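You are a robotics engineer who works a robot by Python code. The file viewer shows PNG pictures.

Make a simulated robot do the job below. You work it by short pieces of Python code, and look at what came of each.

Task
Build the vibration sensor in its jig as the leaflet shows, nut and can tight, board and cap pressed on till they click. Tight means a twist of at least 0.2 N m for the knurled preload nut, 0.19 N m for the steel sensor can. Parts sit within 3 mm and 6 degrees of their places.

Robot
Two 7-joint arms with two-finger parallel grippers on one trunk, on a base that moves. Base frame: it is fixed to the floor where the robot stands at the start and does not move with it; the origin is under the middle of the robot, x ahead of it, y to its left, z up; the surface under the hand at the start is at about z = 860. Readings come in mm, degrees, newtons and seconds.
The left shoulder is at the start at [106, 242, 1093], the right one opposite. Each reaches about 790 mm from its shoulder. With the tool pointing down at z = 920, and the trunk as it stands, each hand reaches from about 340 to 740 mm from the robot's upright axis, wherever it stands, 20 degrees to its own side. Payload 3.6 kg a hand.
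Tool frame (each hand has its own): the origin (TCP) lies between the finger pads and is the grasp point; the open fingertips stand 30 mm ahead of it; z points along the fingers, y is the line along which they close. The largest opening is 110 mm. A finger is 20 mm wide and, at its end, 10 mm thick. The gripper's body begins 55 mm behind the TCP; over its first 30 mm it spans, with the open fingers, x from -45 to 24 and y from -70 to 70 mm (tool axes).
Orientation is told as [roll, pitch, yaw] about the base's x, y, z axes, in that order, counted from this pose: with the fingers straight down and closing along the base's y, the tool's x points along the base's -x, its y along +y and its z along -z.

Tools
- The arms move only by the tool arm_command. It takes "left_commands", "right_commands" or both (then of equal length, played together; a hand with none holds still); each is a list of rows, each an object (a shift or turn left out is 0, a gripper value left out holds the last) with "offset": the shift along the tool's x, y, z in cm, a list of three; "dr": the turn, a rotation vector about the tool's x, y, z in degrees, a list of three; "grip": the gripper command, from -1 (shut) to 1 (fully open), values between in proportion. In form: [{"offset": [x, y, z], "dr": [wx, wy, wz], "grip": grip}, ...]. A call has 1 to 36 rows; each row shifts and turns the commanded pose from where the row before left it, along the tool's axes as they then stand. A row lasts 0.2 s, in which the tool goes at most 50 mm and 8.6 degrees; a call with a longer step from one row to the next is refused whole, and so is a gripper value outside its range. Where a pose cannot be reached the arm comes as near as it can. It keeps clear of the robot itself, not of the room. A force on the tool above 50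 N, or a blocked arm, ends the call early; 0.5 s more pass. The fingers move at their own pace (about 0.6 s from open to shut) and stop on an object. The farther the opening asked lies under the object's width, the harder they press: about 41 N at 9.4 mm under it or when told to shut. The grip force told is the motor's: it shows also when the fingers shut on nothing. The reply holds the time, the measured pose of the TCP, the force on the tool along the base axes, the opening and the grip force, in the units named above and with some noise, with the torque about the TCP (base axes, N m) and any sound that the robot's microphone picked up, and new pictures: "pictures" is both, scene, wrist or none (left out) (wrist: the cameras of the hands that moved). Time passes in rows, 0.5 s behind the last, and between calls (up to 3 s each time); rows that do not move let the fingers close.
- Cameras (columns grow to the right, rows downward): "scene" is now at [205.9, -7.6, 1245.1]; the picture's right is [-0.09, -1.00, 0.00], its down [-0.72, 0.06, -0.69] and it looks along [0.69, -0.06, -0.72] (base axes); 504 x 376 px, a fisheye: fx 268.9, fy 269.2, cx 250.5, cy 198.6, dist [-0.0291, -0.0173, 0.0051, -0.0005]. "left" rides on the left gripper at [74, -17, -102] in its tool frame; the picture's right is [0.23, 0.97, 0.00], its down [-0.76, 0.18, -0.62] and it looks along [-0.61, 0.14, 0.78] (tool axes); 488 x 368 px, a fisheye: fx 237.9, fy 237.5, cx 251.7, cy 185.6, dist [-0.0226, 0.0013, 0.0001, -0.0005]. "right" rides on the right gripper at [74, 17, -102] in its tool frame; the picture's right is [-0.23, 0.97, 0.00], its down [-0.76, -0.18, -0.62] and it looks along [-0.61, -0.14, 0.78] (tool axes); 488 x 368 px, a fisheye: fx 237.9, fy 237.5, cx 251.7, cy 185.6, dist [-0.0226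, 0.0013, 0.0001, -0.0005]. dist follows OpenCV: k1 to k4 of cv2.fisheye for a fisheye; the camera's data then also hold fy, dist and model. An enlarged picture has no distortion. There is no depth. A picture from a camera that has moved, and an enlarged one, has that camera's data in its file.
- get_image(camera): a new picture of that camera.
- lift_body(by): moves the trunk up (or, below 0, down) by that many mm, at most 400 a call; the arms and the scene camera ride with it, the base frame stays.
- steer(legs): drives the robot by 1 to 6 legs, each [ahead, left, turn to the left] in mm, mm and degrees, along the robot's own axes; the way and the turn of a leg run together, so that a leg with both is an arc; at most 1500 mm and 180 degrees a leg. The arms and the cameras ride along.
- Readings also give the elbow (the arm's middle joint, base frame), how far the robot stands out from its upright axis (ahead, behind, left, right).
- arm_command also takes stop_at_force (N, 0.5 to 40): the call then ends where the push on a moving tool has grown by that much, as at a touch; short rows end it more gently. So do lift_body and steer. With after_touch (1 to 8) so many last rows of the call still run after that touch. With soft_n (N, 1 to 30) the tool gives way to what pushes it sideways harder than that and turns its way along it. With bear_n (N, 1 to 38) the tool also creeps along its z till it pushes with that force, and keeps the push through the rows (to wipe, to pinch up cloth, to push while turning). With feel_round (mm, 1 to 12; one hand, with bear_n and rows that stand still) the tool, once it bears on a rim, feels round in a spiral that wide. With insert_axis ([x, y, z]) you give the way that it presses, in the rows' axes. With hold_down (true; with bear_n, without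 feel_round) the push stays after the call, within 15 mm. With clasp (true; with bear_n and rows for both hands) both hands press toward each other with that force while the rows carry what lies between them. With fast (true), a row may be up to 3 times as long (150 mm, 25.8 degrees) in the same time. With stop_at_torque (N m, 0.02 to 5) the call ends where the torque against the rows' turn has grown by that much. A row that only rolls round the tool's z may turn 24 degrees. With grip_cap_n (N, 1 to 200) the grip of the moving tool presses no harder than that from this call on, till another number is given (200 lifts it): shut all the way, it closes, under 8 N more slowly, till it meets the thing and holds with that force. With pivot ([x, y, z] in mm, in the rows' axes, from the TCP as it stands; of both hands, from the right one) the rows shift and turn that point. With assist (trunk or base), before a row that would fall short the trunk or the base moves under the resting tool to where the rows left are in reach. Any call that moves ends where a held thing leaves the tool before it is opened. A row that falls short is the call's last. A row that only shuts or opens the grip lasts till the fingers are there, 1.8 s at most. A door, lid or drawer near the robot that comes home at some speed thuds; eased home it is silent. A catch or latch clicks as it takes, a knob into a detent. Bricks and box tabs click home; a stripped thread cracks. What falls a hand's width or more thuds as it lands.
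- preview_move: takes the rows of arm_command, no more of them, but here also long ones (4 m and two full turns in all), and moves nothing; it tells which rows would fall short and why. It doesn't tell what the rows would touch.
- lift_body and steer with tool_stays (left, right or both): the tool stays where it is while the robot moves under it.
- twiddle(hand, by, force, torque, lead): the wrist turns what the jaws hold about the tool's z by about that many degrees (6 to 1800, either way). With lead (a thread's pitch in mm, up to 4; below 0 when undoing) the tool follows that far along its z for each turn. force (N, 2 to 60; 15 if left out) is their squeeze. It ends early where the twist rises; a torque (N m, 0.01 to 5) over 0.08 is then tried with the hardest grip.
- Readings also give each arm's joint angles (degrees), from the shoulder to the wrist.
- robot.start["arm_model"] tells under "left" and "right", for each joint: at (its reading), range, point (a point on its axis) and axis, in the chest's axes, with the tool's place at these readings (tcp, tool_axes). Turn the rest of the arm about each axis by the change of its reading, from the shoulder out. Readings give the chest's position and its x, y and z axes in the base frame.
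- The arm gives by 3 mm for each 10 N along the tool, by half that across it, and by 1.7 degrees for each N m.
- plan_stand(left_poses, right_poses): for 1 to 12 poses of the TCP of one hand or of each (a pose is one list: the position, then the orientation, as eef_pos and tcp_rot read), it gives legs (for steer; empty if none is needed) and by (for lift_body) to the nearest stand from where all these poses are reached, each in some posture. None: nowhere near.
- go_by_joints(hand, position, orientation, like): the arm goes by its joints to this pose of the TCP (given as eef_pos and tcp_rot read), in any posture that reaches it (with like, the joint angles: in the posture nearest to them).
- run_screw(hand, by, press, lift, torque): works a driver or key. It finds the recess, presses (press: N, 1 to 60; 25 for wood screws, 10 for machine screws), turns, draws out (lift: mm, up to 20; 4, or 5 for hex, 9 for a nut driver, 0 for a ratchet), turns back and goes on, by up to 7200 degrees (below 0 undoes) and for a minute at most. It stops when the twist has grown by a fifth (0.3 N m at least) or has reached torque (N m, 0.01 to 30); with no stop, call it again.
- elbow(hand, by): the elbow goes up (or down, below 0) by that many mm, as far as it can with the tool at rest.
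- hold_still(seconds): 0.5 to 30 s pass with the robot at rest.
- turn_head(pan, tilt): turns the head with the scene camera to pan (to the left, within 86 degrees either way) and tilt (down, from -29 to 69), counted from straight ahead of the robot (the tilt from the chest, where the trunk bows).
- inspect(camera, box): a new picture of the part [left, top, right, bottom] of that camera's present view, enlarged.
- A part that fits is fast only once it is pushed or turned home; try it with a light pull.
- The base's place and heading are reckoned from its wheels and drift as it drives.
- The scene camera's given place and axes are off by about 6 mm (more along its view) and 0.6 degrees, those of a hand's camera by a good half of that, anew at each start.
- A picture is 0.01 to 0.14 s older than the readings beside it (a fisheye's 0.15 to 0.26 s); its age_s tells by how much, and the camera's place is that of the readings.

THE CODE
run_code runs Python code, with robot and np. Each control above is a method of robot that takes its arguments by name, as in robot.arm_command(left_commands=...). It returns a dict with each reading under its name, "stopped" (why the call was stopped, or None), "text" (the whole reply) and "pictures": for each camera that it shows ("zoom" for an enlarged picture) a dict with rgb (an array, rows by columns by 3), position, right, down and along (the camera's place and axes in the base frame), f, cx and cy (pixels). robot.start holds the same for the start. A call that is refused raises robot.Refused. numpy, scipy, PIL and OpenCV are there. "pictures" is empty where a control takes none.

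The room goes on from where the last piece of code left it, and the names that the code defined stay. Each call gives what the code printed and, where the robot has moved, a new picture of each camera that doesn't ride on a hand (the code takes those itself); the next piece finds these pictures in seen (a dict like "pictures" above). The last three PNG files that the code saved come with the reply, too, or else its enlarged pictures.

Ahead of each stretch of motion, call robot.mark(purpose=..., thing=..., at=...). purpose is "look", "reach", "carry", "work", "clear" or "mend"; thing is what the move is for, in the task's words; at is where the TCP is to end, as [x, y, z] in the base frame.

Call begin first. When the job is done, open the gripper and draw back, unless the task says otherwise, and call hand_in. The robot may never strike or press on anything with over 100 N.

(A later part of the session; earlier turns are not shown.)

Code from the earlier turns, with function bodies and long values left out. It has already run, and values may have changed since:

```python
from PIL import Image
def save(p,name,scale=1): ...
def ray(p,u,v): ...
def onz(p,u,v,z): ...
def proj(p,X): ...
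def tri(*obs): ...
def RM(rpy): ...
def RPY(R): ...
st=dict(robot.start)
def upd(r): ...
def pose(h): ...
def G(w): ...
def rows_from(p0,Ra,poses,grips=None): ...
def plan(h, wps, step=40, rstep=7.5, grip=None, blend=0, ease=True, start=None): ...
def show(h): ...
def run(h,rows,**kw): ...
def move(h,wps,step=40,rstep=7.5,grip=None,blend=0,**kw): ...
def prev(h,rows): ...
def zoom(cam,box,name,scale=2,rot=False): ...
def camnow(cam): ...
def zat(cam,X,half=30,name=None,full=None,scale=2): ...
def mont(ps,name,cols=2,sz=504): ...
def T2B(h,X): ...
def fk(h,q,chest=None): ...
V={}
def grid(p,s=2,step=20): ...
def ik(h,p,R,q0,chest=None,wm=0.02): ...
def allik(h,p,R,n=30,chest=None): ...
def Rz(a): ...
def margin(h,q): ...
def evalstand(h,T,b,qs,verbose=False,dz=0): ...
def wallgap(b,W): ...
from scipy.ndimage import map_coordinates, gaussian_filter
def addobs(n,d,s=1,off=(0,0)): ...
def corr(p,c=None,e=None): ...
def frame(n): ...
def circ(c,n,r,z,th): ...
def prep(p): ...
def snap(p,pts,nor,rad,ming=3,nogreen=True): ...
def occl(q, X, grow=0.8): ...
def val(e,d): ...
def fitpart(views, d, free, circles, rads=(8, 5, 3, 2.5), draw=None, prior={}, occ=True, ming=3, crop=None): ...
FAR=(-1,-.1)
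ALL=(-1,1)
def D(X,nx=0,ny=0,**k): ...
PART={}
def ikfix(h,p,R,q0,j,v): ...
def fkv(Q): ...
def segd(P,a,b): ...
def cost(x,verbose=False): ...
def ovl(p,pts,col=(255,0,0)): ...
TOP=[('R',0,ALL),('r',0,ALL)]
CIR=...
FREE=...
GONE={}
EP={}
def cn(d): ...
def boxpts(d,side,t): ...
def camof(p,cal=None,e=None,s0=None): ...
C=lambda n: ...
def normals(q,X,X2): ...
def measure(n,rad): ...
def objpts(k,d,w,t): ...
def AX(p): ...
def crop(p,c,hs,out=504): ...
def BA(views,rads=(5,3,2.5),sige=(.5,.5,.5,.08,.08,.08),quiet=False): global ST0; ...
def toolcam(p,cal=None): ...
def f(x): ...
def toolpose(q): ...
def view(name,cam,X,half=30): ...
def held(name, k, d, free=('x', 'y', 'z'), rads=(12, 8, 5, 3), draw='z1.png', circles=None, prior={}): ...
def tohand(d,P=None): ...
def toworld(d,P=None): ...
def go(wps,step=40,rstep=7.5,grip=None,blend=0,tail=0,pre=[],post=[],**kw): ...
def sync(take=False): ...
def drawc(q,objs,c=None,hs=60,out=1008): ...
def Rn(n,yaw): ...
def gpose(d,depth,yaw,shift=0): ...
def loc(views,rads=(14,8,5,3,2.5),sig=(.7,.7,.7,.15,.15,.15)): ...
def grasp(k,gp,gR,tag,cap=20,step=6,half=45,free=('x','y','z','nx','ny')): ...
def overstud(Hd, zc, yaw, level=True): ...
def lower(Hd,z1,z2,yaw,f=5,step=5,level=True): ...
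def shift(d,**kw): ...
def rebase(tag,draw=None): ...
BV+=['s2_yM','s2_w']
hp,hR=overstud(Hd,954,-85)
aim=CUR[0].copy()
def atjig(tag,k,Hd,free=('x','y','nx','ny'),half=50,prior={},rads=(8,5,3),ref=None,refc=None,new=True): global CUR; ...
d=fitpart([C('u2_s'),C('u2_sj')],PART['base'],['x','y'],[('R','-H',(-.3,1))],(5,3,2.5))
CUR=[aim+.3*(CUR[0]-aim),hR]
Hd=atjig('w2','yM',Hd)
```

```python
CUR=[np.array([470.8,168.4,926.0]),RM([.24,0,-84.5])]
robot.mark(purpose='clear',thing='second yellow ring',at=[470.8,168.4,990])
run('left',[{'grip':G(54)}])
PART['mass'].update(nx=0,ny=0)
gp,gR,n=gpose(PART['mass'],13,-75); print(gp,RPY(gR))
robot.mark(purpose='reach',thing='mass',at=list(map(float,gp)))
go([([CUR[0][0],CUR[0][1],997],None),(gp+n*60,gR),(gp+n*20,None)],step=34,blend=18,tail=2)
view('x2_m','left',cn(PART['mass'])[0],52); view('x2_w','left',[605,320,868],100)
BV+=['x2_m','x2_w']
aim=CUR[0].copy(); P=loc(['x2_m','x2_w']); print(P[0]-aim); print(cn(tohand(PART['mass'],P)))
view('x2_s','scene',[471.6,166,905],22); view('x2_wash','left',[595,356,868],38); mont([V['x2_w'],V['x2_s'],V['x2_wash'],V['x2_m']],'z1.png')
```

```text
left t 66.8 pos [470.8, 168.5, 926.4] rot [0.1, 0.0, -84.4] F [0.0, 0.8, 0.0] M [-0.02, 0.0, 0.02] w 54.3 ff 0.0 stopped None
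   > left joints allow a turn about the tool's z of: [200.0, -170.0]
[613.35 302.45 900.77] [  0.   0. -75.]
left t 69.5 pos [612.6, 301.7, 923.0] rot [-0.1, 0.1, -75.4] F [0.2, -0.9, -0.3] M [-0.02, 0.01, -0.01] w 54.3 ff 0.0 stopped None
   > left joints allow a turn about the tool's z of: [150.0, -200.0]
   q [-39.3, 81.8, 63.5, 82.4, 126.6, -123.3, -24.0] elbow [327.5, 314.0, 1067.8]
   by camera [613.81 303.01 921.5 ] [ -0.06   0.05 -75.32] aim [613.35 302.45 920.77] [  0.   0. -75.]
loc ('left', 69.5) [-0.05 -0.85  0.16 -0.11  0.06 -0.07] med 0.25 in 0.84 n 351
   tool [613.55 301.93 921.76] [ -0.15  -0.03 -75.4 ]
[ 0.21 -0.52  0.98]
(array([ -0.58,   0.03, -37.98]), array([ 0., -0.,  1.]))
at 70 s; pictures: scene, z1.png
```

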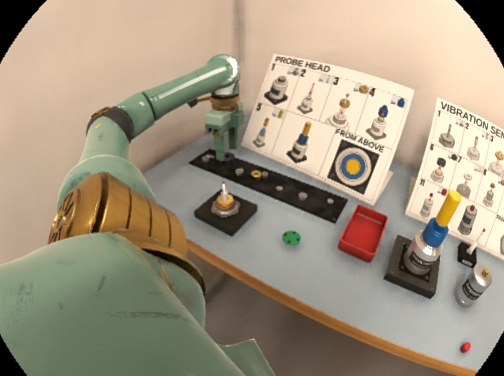

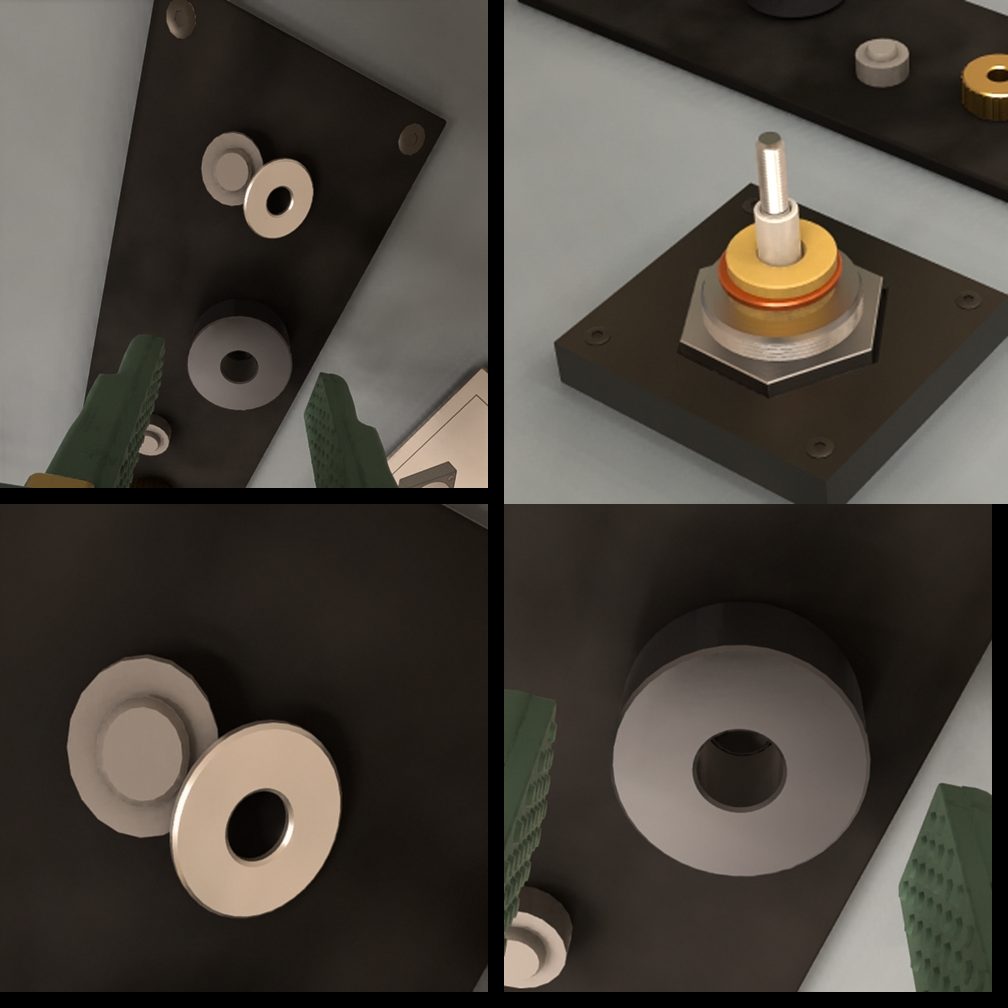

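```python
BV+=['x2_wash']
def rebase(v):
    loc([v],(8,5,3,2.5)); d=fitpart([C(v)],PART['base'],['x','y'],[('rs',0,ALL),('R','-H',(-.3,1))],(5,3,2.5)); PART['base'].update(x=d['x'],y=d['y'])
rebase('x2_s')
CUR[0]=aim+.5*(P[0]-aim)
Hd=grasp('mass',gp,gR,'y2_m',cap=30,half=56)
assert abs(Hd['y'])<1 and 35<st['left_grip_width']<41
hp,hR=overstud(Hd,967,-70,False)
robot.mark(purpose='carry',thing='mass',at=list(map(float,hp-[0,0,49])))
go([(CUR[0]+n*40,None),(hp+[32,28,14],hR),(hp,None)],step=30,blend=22,tail=2)
aim=CUR[0].copy(); Hd=atjig('z2','mass',Hd,half=56)
```

```text
loc ('scene', 69.5) [ 0.02 -0.19 -0.02 -0.01 -0.01  0.04] med 0.01 in 0.97 n 120
{'x': 471.16, 'y': 167.37, 'z': 940.64, 'nx': 0, 'ny': 0, 'rs': 3.02, 'R': 22.8, 'r': 3.99, 'H': 53.39} tilt 0.0 dir 0 med 0.23 n 181 in 0.97
left t 70.9 pos [613.7, 301.4, 901.7] rot [-0.1, 0.1, -75.4] F [0.1, -0.4, 0.7] M [0.01, 0.03, 0.01] w 54.3 ff 0.0 stopped None
   > left joints allow a turn about the tool's z of: [170.0, -200.0]
   q [-39.6, 81.6, 59.8, 82.3, 123.6, -117.3, -27.4] elbow [326.7, 313.0, 1069.8]
   by camera [614.14 302.27 899.44] [ -0.01   0.04 -75.38] aim [613.35 302.45 900.77] [  0.   0. -75.]
left t 72.3 pos [613.6, 301.7, 901.7] rot [-0.4, 0.1, -75.3] F [-1.7, 1.0, -0.6] M [0.02, 0.03, -0.04] w 39.3 ff 24.7 stopped None
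   > left joints allow a turn about the tool's z of: [170.0, -200.0]
   by camera [612.49 302.44 898.35] [ -0.33   0.2  -75.33] aim [613.35 302.45 900.77] [  0.   0. -75.]
{'x': -0.39, 'y': 0.1, 'z': -15.23, 'nx': -0.002, 'ny': -0.009, 'R': 20.02, 'r': 6.67} tilt 0.5 dir -104 med 0.27 n 196 in 0.77
left t 74.8 pos [470.6, 166.3, 981.8] rot [-0.1, 0.0, -70.3] F [0.7, -0.2, -3.5] M [0.01, -0.01, -0.01] w 39.3 ff 25.2 stopped None
   > left joints allow a turn about the tool's z of: [210.0, -140.0]
   q [-53.7, 69.9, 91.0, 129.7, 157.2, -145.9, 33.0] elbow [261.9, 333.3, 1062.7]
   by camera [471.39 166.95 981.38] [ -0.13  -0.02 -70.3 ] aim [471.21 166.96 982.23] [  0.   0. -70.]
{'x': 468.82, 'y': 168.4, 'z': 943.33, 'nx': 0, 'ny': 0, 'rs': 3.02, 'R': 22.8, 'r': 3.99, 'H': 53.39} tilt 0.0 dir 0 med 0.31 n 78 in 0.77
tool [473.73 165.92 978.69] [ -0.13  -0.02 -70.3 ]
loc ('scene', 74.8) [-0.19 -0.33 -0.13  0.01 -0.01  0.  ] med 0.01 in 0.97 n 233
{'x': -0.25, 'y': 0.07, 'z': -15.23, 'nx': -0.003, 'ny': 0.0, 'R': 20.02, 'r': 6.67} tilt 0.2 dir 173 med 0.18 n 156 in 0.87
part [473.68 166.16 963.45] [ 0.08  0.23 57.3 ] stud [471.16 167.37 940.64] OFF [ 2.51 -1.21] arm err [ 2.52 -1.05 -3.55]
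at 75 s; pictures: scene, z2.png
```

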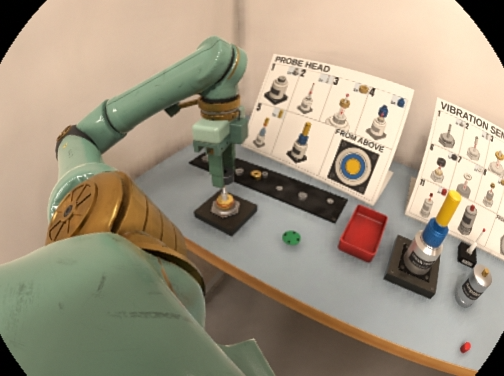

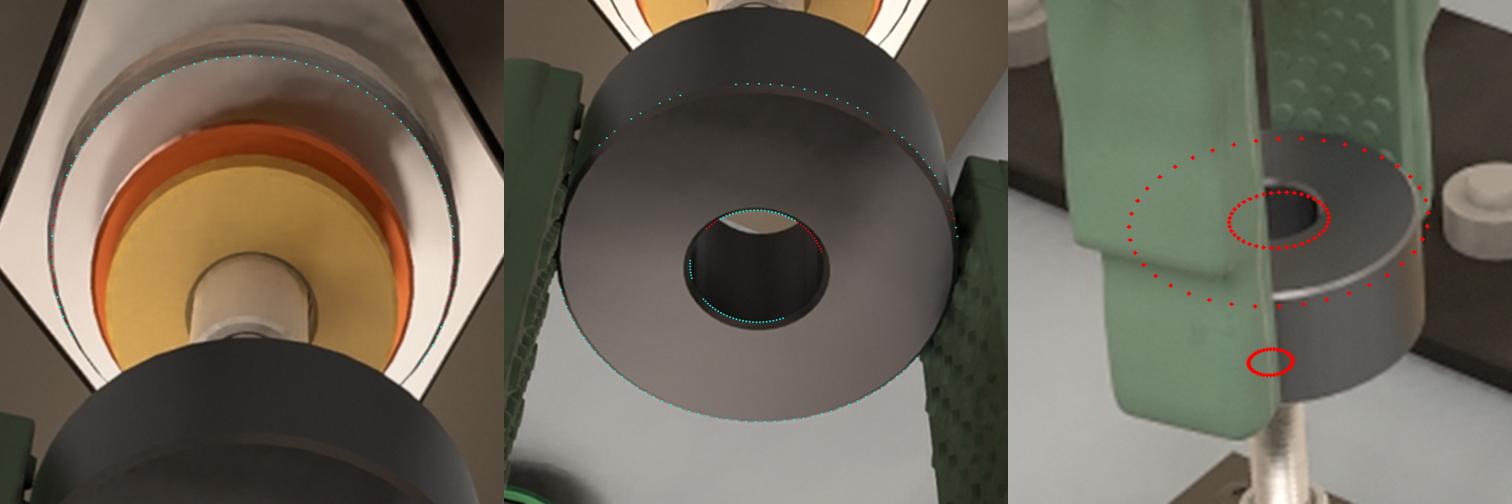

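```python
def atjig(tag,k,Hd,free=('x','y','nx','ny'),half=50,prior={},rads=(8,5,3),ref=None,refc=None,new=True,sc=None,srads=(9,6,4,2.5)):
    global CUR
    import os
    B=cn(PART['base'])[0]; X=cn(toworld(Hd))[0]; aim=CUR[0].copy()
    ref=ref or PART['base']; refc=refc or [('R','-H',(-.45,1))]
    if new:
        view(tag+'_base','left',[B[0],B[1],890],46+max(0,(985-CUR[0][2])*.25)); view(tag+'_held','left',X,half); view(tag+'_s','scene',X-[0,0,8],20); view(tag+'_sj','scene',[471,166,895],36)
    key=('left',V[tag+'_base']['t']); EP[key]=np.zeros(6); loc([tag+'_s',tag+'_sj'],(8,5,3,2.5))
    if free: Hd=held(tag+'_held',k,Hd,free,rads,prior=prior)
    P0=toolpose(C(tag+'_base'))
    ds=fitpart([C(tag+'_s')],toworld(Hd,P0),['x','y'],sc or CIR[k],srads,'z4.png')
    d=fitpart([C(tag+'_base')],ref,['x','y','z'],refc,(14,10,6,3,2.5))
    u=cn(d)[0]+[0,0,val(refc[0][1],d)]-C(tag+'_base')['position']; u/=np.linalg.norm(u); v=cn(ds)[0]-C(tag+'_s')['position']; v/=np.linalg.norm(v)
    for it in range(2):
        e=cn(ref)[0]-cn(d)[0]; gap=cn(ds)[0]-cn(toworld(Hd,P0))[0]-e
        s_=np.linalg.lstsq(np.c_[u,-v],gap,rcond=None)[0]; print('along ray %.2f miss %.2f'%(s_[0],np.linalg.norm(np.c_[u,-v]@s_-gap))); e=e+u*s_[0]
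        if it==0:
            c=cn(ref)[0]-e; d=fitpart([C(tag+'_base')],{**ref,'x':c[0],'y':c[1],'z':c[2]},['x','y'],refc,(3,2.5,2),'z3.png')
    EP[key][:3]=e; P=toolpose(C(tag+'_base')); CUR=[P[0],P[1]]; print('tool',P[0],RPY(P[1]))
    W=toworld(Hd); print('part',cn(W)[0],cn(W)[1]*57.3,'stud',B,'OFF',(cn(W)[0]-B)[:2],'arm err',CUR[0]-aim)
    mont([np.array(Image.open('z3.png')),np.array(Image.open('z1.png'))[:504,:504] if free else V[tag+'_held'],drawc(C(tag+'_s'),[(PART['base'],CIR['base'][:2]),(W,sc or CIR[k])],X-[0,0,8],126,504)],'z2.png',3)
    for f_ in('z1.png','z3.png','z4.png'):
        if os.path.exists(f_): os.remove(f_)
    return Hd
MS=TOP+[('R',-17,(.2,1))]
CUR=[aim.copy(),hR]; Hd=atjig('z2','mass',Hd,half=56,new=False,sc=MS)
```

```text
loc ('scene', 74.8) [-0.2  -0.33 -0.14  0.01 -0.01  0.  ] med 0.01 in 0.97 n 233
{'x': -0.25, 'y': 0.06, 'z': -15.23, 'nx': -0.003, 'ny': 0.001, 'R': 20.02, 'r': 6.67} tilt 0.2 dir 169 med 0.21 n 156 in 0.87
{'x': 471.29, 'y': 165.5, 'z': np.float64(966.14), 'nx': np.float64(0.002), 'ny': np.float64(0.004), 'R': 20.02, 'r': 6.67} tilt 0.2 dir 69 med 0.28 n 137 in 0.88
{'x': 468.82, 'y': 168.4, 'z': 943.33, 'nx': 0, 'ny': 0, 'rs': 3.02, 'R': 22.8, 'r': 3.99, 'H': 53.39} tilt 0.0 dir 0 med 0.31 n 78 in 0.77
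along ray -1.64 miss 0.80
{'x': 469.0, 'y': 168.08, 'z': np.float64(941.81), 'nx': 0, 'ny': 0, 'rs': 3.02, 'R': 22.8, 'r': 3.99, 'H': 53.39} tilt 0.0 dir 0 med 0.20 n 78 in 0.94
along ray -0.14 miss 0.99
tool [473.53 166.28 980.34] [ -0.13  -0.02 -70.3 ]
part [473.47 166.52 965.1 ] [ 0.09  0.23 57.3 ] stud [471.16 167.37 940.64] OFF [ 2.31 -0.84] arm err [ 2.32 -0.68 -1.9 ]
at 75 s; pictures: z2.png
```

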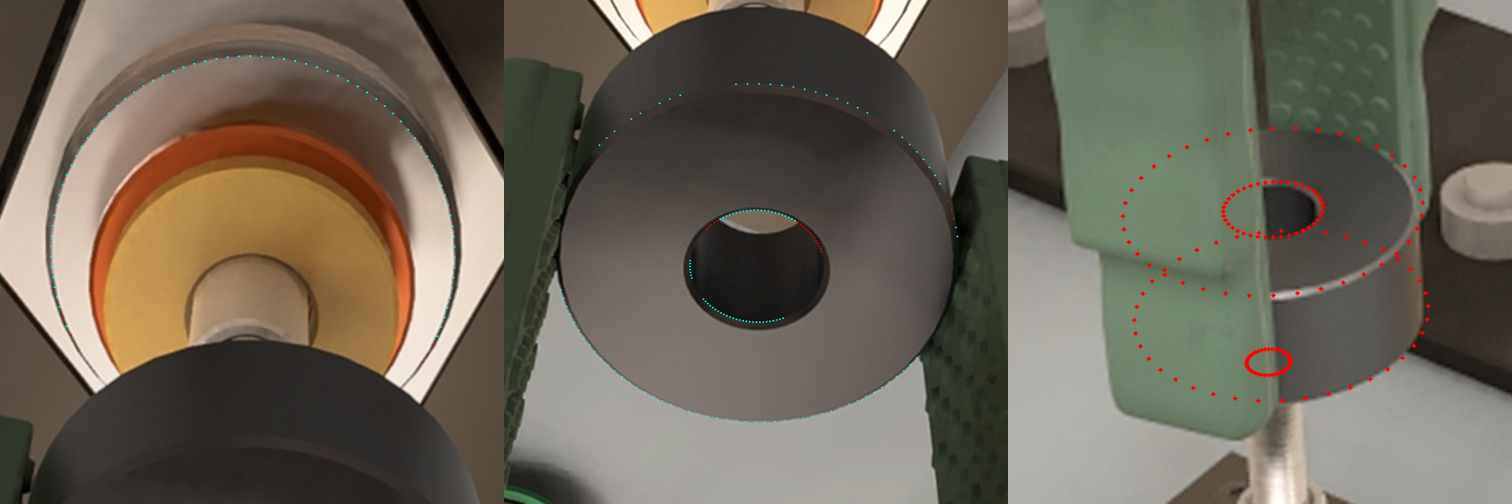

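```python
CUR=[aim+.35*(CUR[0]-aim),hR]
lower(Hd,959,937,-70,level=False)
Hd=atjig('a3','mass',Hd,half=56,sc=MS)
```

```text
left t 76.5 pos [470.1, 166.2, 954.0] rot [-0.2, 0.0, -70.4] F [0.3, 0.6, -3.0] M [0.0, 0.0, -0.01] w 39.3 ff 24.4 stopped None
   > left joints allow a turn about the tool's z of: [210.0, -150.0]
   q [-49.6, 67.6, 82.6, 131.1, 148.9, -141.1, 28.0] elbow [254.0, 334.8, 1045.5]
   by camera [470.92 167.64 953.62] [ -0.1   -0.04 -70.41] aim [471.19 167.11 952.23] [  0.   0. -70.]
loc ('scene', 76.5) [-0.11 -0.41 -0.51  0.07 -0.   -0.01] med 0.24 in 0.86 n 291
{'x': -0.28, 'y': 0.1, 'z': -15.23, 'nx': -0.004, 'ny': 0.004, 'R': 20.02, 'r': 6.67} tilt 0.4 dir 135 med 0.28 n 189 in 0.73
{'x': 471.6, 'y': 167.96, 'z': np.float64(938.38), 'nx': np.float64(0.004), 'ny': np.float64(0.007), 'R': 20.02, 'r': 6.67} tilt 0.5 dir 60 med 0.29 n 116 in 0.78
{'x': 470.42, 'y': 169.14, 'z': 943.54, 'nx': 0, 'ny': 0, 'rs': 3.02, 'R': 22.8, 'r': 3.99, 'H': 53.39} tilt 0.0 dir 0 med 0.47 n 63 in 0.73
along ray -3.70 miss 0.29
{'x': 470.79, 'y': 168.08, 'z': np.float64(940.19), 'nx': 0, 'ny': 0, 'rs': 3.02, 'R': 22.8, 'r': 3.99, 'H': 53.39} tilt 0.0 dir 0 med 0.23 n 69 in 0.90
along ray -0.23 miss 0.19
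tool [471.24 167.01 954.28] [ -0.1   -0.04 -70.41]
part [471.22 167.28 939.05] [ 0.23  0.4  57.3 ] stud [471.16 167.37 940.64] OFF [ 0.05 -0.08] arm err [ 0.05 -0.1   2.05]
at 77 s; pictures: scene, z2.png
```

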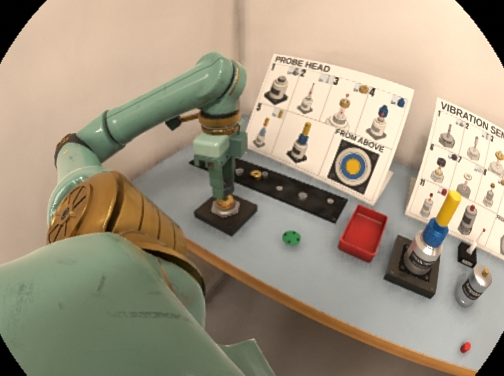

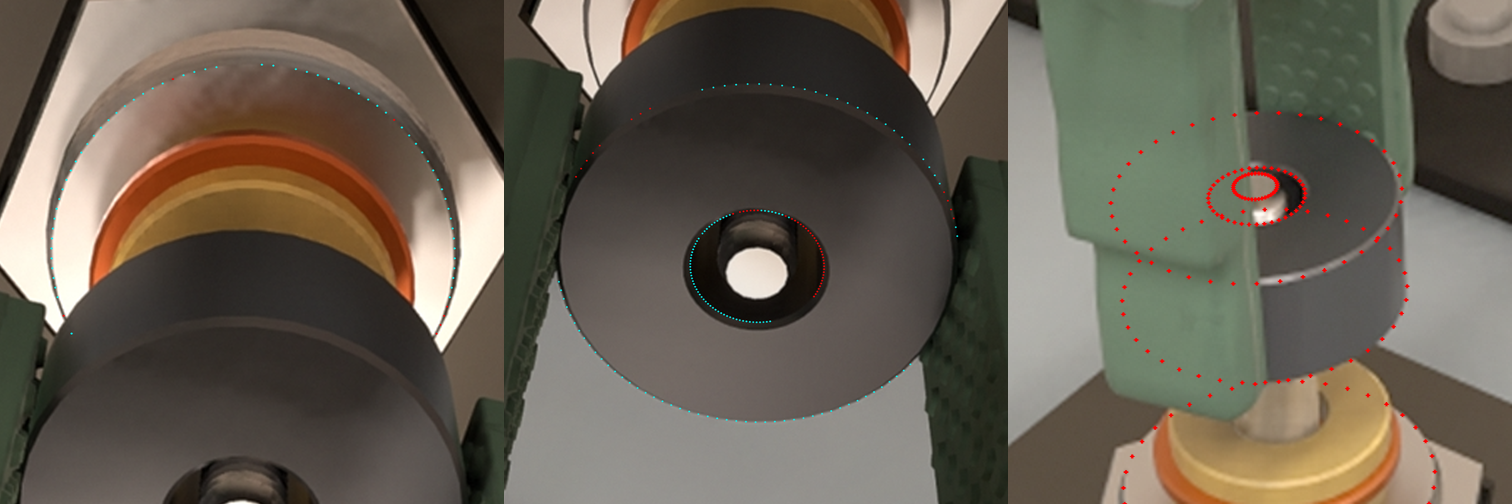

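```python
r=shift([0,0,917.0-939.05],step=3.2,stop_at_force=4)
view('b3_s','scene',[471.6,166,910],22); view('b3_l','left',[471,167,910],75); mont([V['b3_l'],V['b3_s']],'z1.png')
```

```text
left t 78.8 pos [470.4, 170.0, 933.9] rot [-0.2, 0.0, -70.4] F [0.6, 0.5, -2.0] M [0.02, 0.01, 0.0] w 39.3 ff 24.6 stopped stopped in row 8 (left hand): the force on the tool changed by as much as was asked; the commanded pose now lies on the row's line, as far along as the tool got
   > left joints allow a turn about the tool's z of: [210.0, -150.0]
   > stopped in row 8 (left hand): the force on the tool changed by as much as was asked; the commanded pose now lies on the row's line, as far along as the tool got
   q [-46.9, 65.9, 76.7, 131.6, 143.0, -138.0, 24.7] elbow [250.6, 330.4, 1036.3]
   by camera [471.6  167.37 933.73] [ -0.1    0.02 -70.39] aim [471.24 167.01 932.23] [ -0.1   -0.04 -70.41]
at 79 s; pictures: scene, z1.png
```

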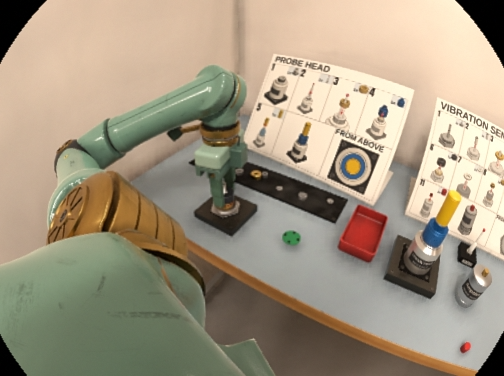

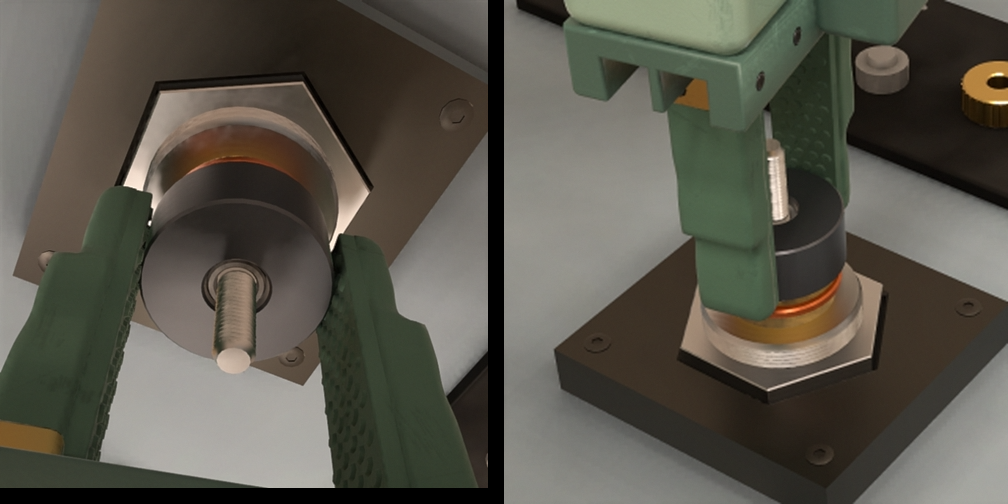

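```python
WC=[('R',0,ALL),('r',0,ALL)]
wv=['c_wash','d_wash','x2_wash','b_wash']
dw=fitpart([C(n) for n in wv],PART['wash'],['x','y','z','nx','ny','R','r'],WC,(3,2.5,2),'z1.png')
X=tri((C('x2_wash'),142,247),(C('c_wash'),207,231))[0]
dp=fitpart([C(n) for n in wv[:3]],D(X,r=4.6,R=9.5,H=3),['x','y','z','R','r','H'],[('r',0,ALL),('R','-H',FAR)],(8,5,3),'z2.png')
mont([crop(V[n],np.round(proj(C(n),[595,356,869])).astype(int),hs) for n,hs in (('s_wash',70),('t_wash',55),('c_wash',110),('d_wash',130))],'z3.png')
```

```text
{'x': 600.09, 'y': 355.68, 'z': 870.55, 'nx': 0.4, 'ny': -0.036, 'R': 12.02, 'r': 4.31, 'h': 0.37, 'hi': 0.29} tilt 23.7 dir -5 med 0.24 n 957 in 0.91
{'x': 582.89, 'y': 356.32, 'z': 875.38, 'nx': 0, 'ny': 0, 'r': 4.91, 'R': 9.53, 'H': 3.01} tilt 0.0 dir 0 med 0.35 n 472 in 0.85
at 79 s; pictures: z1.png, z2.png, z3.png
```

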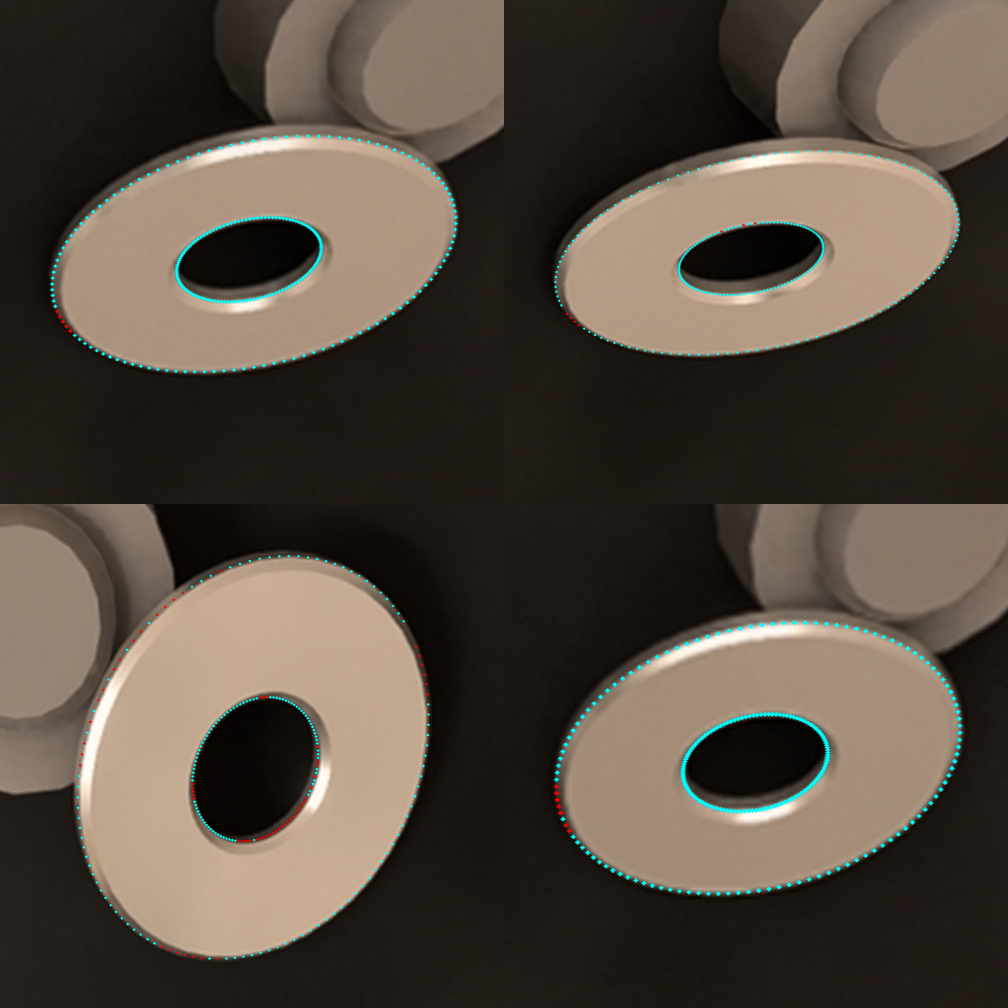

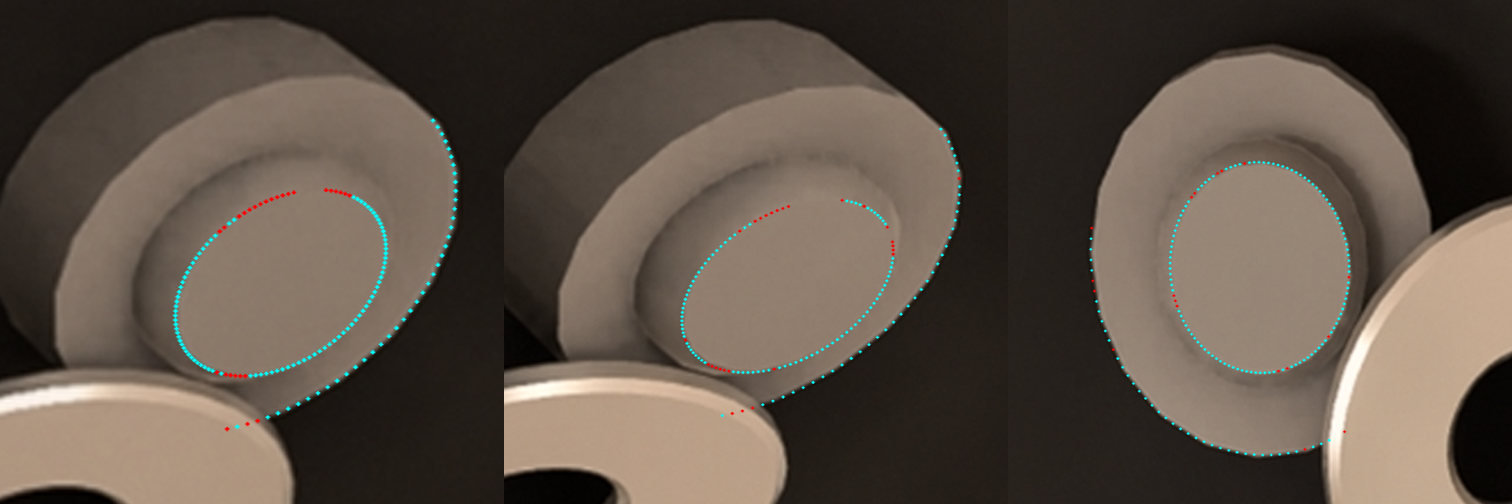

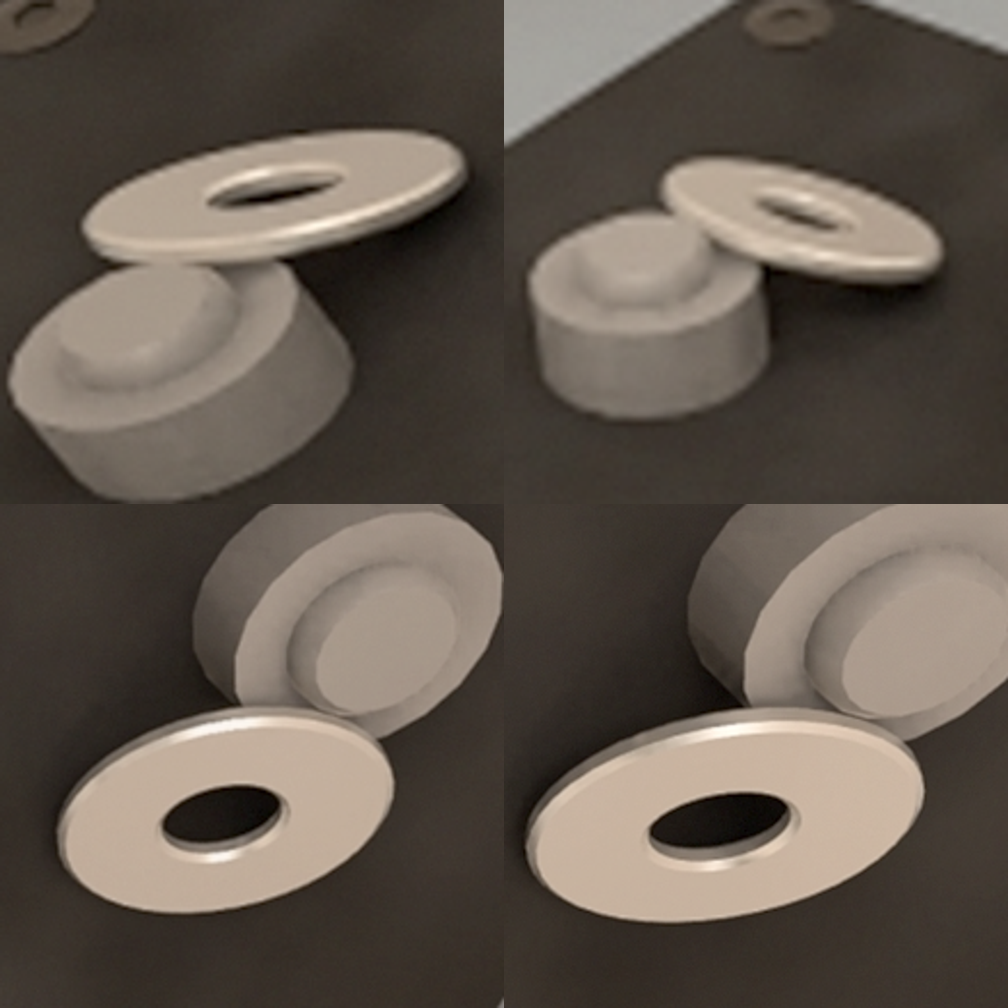

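```python
PART['wash']={k:v for k,v in dw.items() if k not in('h','hi')}; CIR['wash']=WC; FREE['wash']=['x','y','z','nx','ny','R','r']
CUR=[np.array([471.3,167.1,933.5]),RM([-.1,0,-70.4])]
gp,gR,n=gpose(PART['wash'],3.2,-3,shift=4); print(gp,RPY(gR))
wp=[([CUR[0][0],CUR[0][1],955],None),([CUR[0][0],CUR[0][1],997],[0,0,-60]),(gp+[0,-10,48],gR),(gp+n*12,None)]
r=prev('left',plan('left',wp,32,8.3,None,18,start=tuple(CUR)))
if 'every row' in r['text']:
    robot.mark(purpose='clear',thing='mass',at=[471.3,167.1,990])
    run('left',[{'grip':G(50)}])
    robot.mark(purpose='reach',thing='washer',at=list(map(float,gp)))
    rows=plan('left',wp,32,8.3,None,18,start=tuple(CUR)); rows[5]['grip']=G(34)
    run('left',rows+[{},{}]); CUR=[gp+n*12,gR]; sync(); print(st['left_joint angles'],st['left_elbow'])
    view('c3_m','left',cn(PART['wash'])[0],40); view('c3_w','left',[595,356,868],110)
    aim=CUR[0].copy(); P=loc(['c3_m','c3_w']); print(P[0]-aim); print(cn(tohand(PART['wash'],P)))
    view('c3_s','scene',[471.6,166,910],22); view('c3_sw','scene',[603,356,880],18); mont([V['c3_w'],V['c3_s'],V['c3_m'],V['c3_sw']],'z1.png')
```

```text
[607.15 354.88 896.7 ] [ 0.96 23.65 -2.8 ]
every row is in reach
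left t 79.6 pos [469.9, 169.8, 934.1] rot [-0.2, 0.0, -70.4] F [0.5, 0.4, 0.2] M [-0.02, 0.0, 0.0] w 50.1 ff 0.0 stopped None
   > left joints allow a turn about the tool's z of: [210.0, -150.0]
left t 82.9 pos [609.4, 354.2, 908.3] rot [0.9, 23.5, -2.6] F [-0.3, 0.1, -0.5] M [0.0, 0.0, 0.0] w 34.3 ff 0.0 stopped None
   > left joints allow a turn about the tool's z of: [210.0, -140.0]
   by camera [609.23 355.12 906.29] [ 0.85 23.44 -2.65] aim [611.95 354.45 907.69] [ 0.96 23.65 -2.8 ]
[-58.3, 101.0, 61.9, 46.2, 145.1, -136.9, 37.7] [408.6, 269.3, 1100.7]
loc ('left', 82.9) [ 1.08 -0.04  0.63  0.03 -0.14 -0.05] med 0.31 in 0.88 n 214
   tool [610.64 355.11 907.01] [ 0.88 23.3  -2.68]
[-1.31  0.66 -0.69]
(array([  4.72,  -0.51, -37.66]), array([ 0.01, -0.  ,  1.  ]))
at 83 s; pictures: scene, z1.png
```

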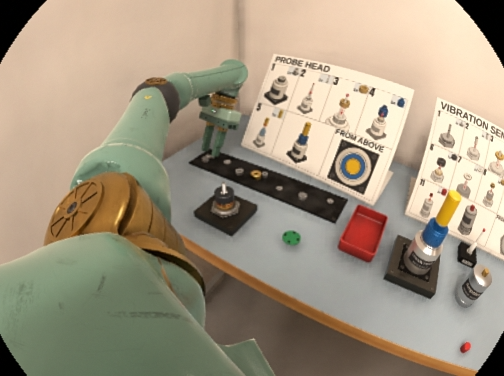

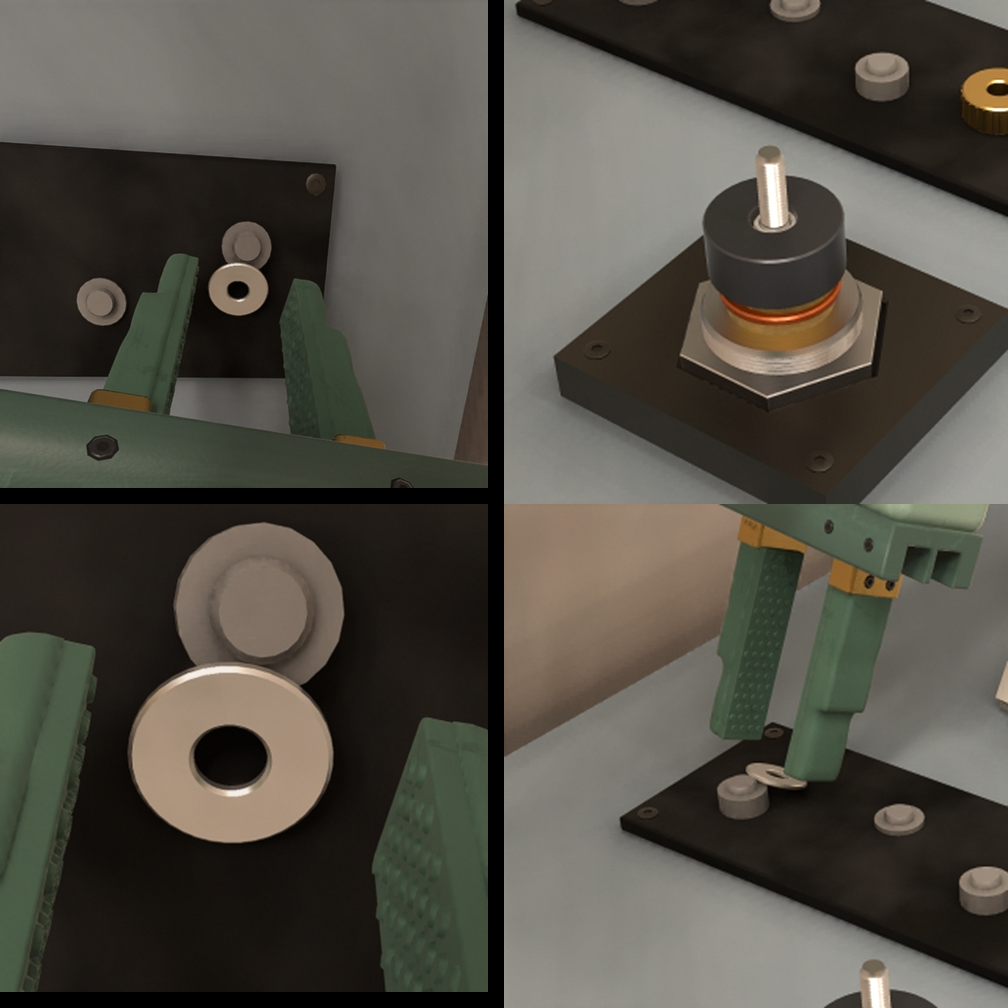

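```python
rebase('c3_s')
CUR[0]=aim+.5*(P[0]-aim)
r=go([(gp,gR)],step=4,stop_at_force=3)
view('d3_m','left',cn(PART['wash'])[0],40)
Hd=held('d3_m','wash',tohand(PART['wash']),('x','y','z','nx','ny'),(14,8,5,3))
```

```text
loc ('scene', 82.9) [-0.11 -0.19 -0.05 -0.01 -0.02  0.03] med 0.24 in 0.96 n 118
{'x': 471.18, 'y': 167.33, 'z': 940.64, 'nx': 0, 'ny': 0, 'rs': 3.02, 'R': 22.8, 'r': 3.99, 'H': 53.39} tilt 0.0 dir 0 med 0.23 n 175 in 0.95
left t 84.0 pos [605.6, 355.2, 897.7] rot [0.9, 23.5, -2.6] F [0.3, 1.2, 0.8] M [0.0, 0.02, 0.02] w 34.3 ff 0.0 stopped None
   > left joints allow a turn about the tool's z of: [210.0, -150.0]
   q [-54.4, 101.1, 53.7, 47.2, 145.3, -132.0, 34.7] elbow [405.1, 268.8, 1105.4]
   by camera [606.17 354.8  897.1 ] [ 1.   23.53 -2.65] aim [607.15 354.88 896.7 ] [ 0.96 23.65 -2.8 ]
{'x': 6.8, 'y': 0.4, 'z': -31.79, 'nx': -0.047, 'ny': 0.002, 'R': 12.02, 'r': 4.31} tilt 2.7 dir 178 med 0.65 n 233 in 0.55
at 84 s; pictures: scene, z1.png
```

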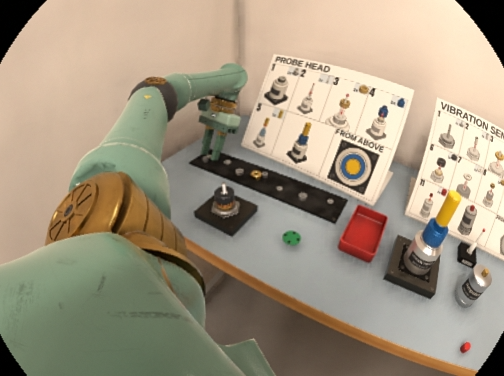

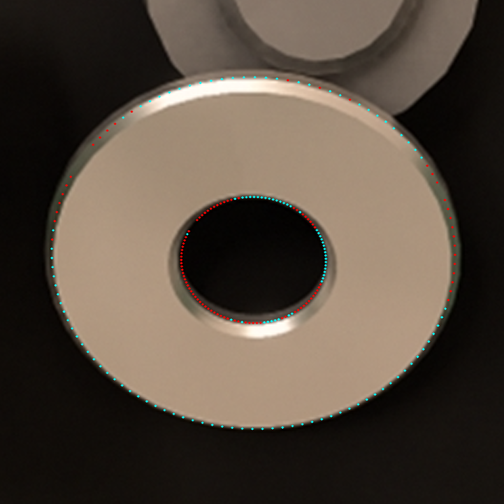

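```python
def loggy(n): V[n]['sm']=gaussian_filter(60*np.log(np.clip(V[n]['rgb'].astype(float),20,110)),(0.8,0.8,0))
loggy('d3_m')
WS=[('R',0,(-1,-.05)),('R',-.9,(.05,.6)),('r',0,(.3,1)),('r',-.9,(-1,-.3))]
Hd=held('d3_m','wash',tohand(PART['wash']),('x','y','z'),(14,8,5,3),circles=WS)
view('d3_w','left',[595,356,868],110); P=loc(['d3_w']); print(cn(tohand(PART['wash'],P)))
view('d3_sw','scene',[603,356,875],18); loc(['d3_sw'],(4,3))
P=loc(['d3_w']); w=st['left_grip_width']/2+.8
q=C('d3_sw'); im=ovl(q,[P[0]+P[1]@np.array([sx*9.6,sy*w,30]) for sx in(-1,1) for sy in(-1,1)])
Image.fromarray(im).crop((150,150,350,350)).resize((800,800),Image.BICUBIC).save('z2.png')
```

```text
{'x': 4.57, 'y': -0.05, 'z': -28.21, 'nx': np.float64(-0.0), 'ny': np.float64(-0.0), 'R': 12.02, 'r': 4.31} tilt 0.0 dir -141 med 0.23 n 176 in 0.92
loc ('left', 84.0) [ 1.12  0.33 -0.87  0.09 -0.19  0.07] med 0.58 in 0.62 n 154
   tool [607.68 355.36 896.35] [ 1.11 23.35 -2.53]
(array([  3.25,  -0.54, -26.69]), array([0.01, 0.  , 1.  ]))
loc ('scene', 84.0) [ 0.    0.04  0.01  0.   -0.    0.02] med 0.20 in 0.85 n 73
loc ('left', 84.0) [ 1.12  0.33 -0.86  0.09 -0.19  0.08] med 0.58 in 0.62 n 154
   tool [607.68 355.36 896.37] [ 1.11 23.35 -2.53]
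at 84 s; pictures: z1.png, z2.png
```

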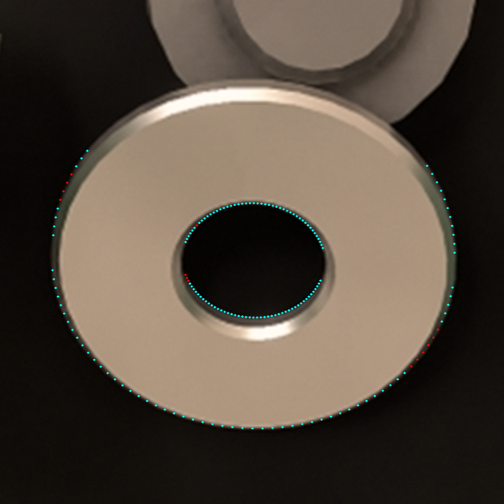

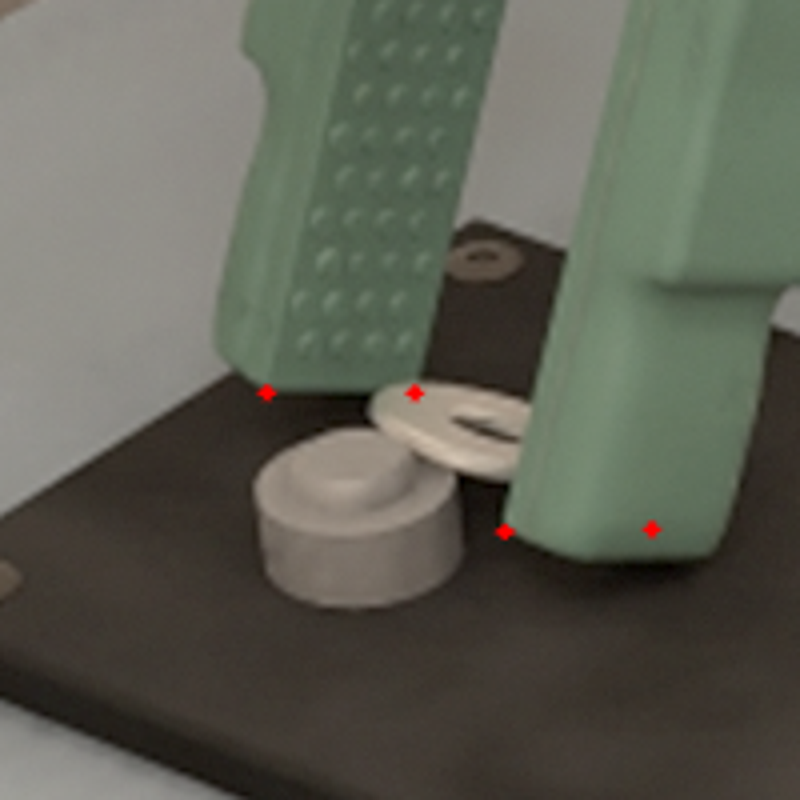

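```python
GONE['wash']=st['time_s']; Hd.update(x=3.9,z=-27.2)
run('left',[{'grip':-1},{}],grip_cap_n=15); sync()
view('e3_m','left',cn(PART['wash'])[0],40); loggy('e3_m')
Hd=held('e3_m','wash',Hd,('x','y','nx','ny'),(14,8,5,3),circles=WS)
```

```text
left t 85.4 pos [605.3, 355.2, 897.6] rot [0.7, 23.7, -2.6] F [0.3, 0.1, 1.4] M [-0.03, 0.03, 0.01] w 22.8 ff 12.5 stopped None
   > left joints allow a turn about the tool's z of: [210.0, -150.0]
   by camera [607.33 354.93 896.9 ] [ 0.86 23.64 -2.7 ] aim [607.15 354.88 896.7 ] [ 0.96 23.65 -2.8 ]
{'x': 4.62, 'y': 0.14, 'z': -27.2, 'nx': -0.008, 'ny': -0.014, 'R': 12.02, 'r': 4.31} tilt 0.9 dir -119 med 0.24 n 142 in 0.97
at 85 s; pictures: scene, z1.png
```

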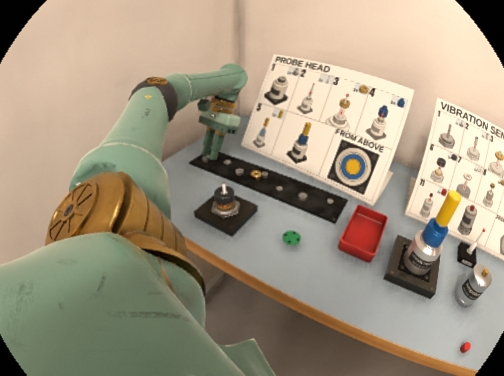

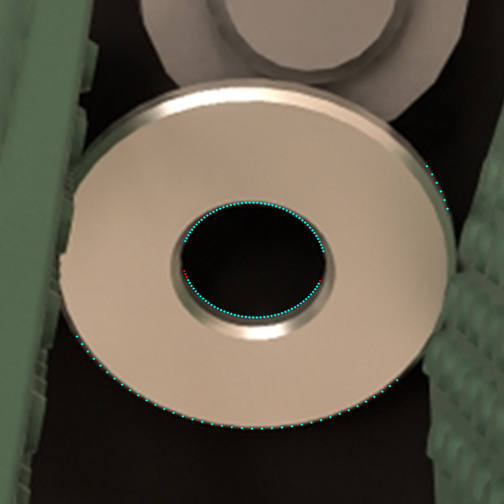

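```python
Hd.update(nx=0,ny=0)
hp,hR=overstud(Hd,947,8,False)
def slow(ds): return [{'offset':[0,0,d/10]} for d in ds]
robot.mark(purpose='carry',thing='washer',at=list(map(float,hp-[0,0,25])))
go([(CUR[0]+n*10+[0,0,25],None),(hp+[30,40,22],Rn([.05,0,1],7)),(hp+[0,0,12],hR)],step=32,blend=22,post=slow([5,4,2,1]),tail=1); CUR[0]=hp.copy()
aim=CUR[0].copy()
Hd=atjig('f3','wash',Hd,half=44,free=())
```

```text
left t 88.5 pos [468.5, 166.3, 977.0] rot [0.2, 0.3, 8.1] F [-0.2, 0.7, 0.4] M [-0.01, 0.0, 0.0] w 22.8 ff 12.6 stopped None
   > left joints allow a turn about the tool's z of: [290.0, -70.0]
   q [-54.9, 69.1, 90.9, 130.7, 155.1, -143.9, 109.8] elbow [254.6, 332.9, 1059.6]
   by camera [466.98 166.36 975.35] [0.22 0.24 8.19] aim [466.62 166.55 986.2 ] [0. 0. 8.]
loc ('scene', 88.5) [-0.   -0.23 -0.02 -0.   -0.01  0.02] med 0.01 in 0.98 n 241
{'x': 471.92, 'y': 166.22, 'z': np.float64(948.13), 'nx': np.float64(0.005), 'ny': np.float64(-0.003), 'R': 12.02, 'r': 4.31} tilt 0.3 dir -35 med 0.24 n 79 in 0.91
{'x': 469.35, 'y': 167.92, 'z': 944.69, 'nx': 0, 'ny': 0, 'rs': 3.02, 'R': 22.8, 'r': 3.99, 'H': 53.39} tilt 0.0 dir 0 med 0.31 n 72 in 0.65
along ray -4.67 miss 0.21
{'x': 470.56, 'y': 168.27, 'z': np.float64(940.41), 'nx': 0, 'ny': 0, 'rs': 3.02, 'R': 22.8, 'r': 3.99, 'H': 53.39} tilt 0.0 dir 0 med 0.29 n 69 in 0.86
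along ray 0.43 miss 0.10
tool [467.76 165.48 975.18] [0.22 0.24 8.19]
part [472.19 166.37 947.96] [ 0.27 -0.19 57.3 ] stud [471.18 167.33 940.64] OFF [ 1.01 -0.97] arm err [ 1.14 -1.07  0.98]
at 89 s; pictures: scene, z2.png
```

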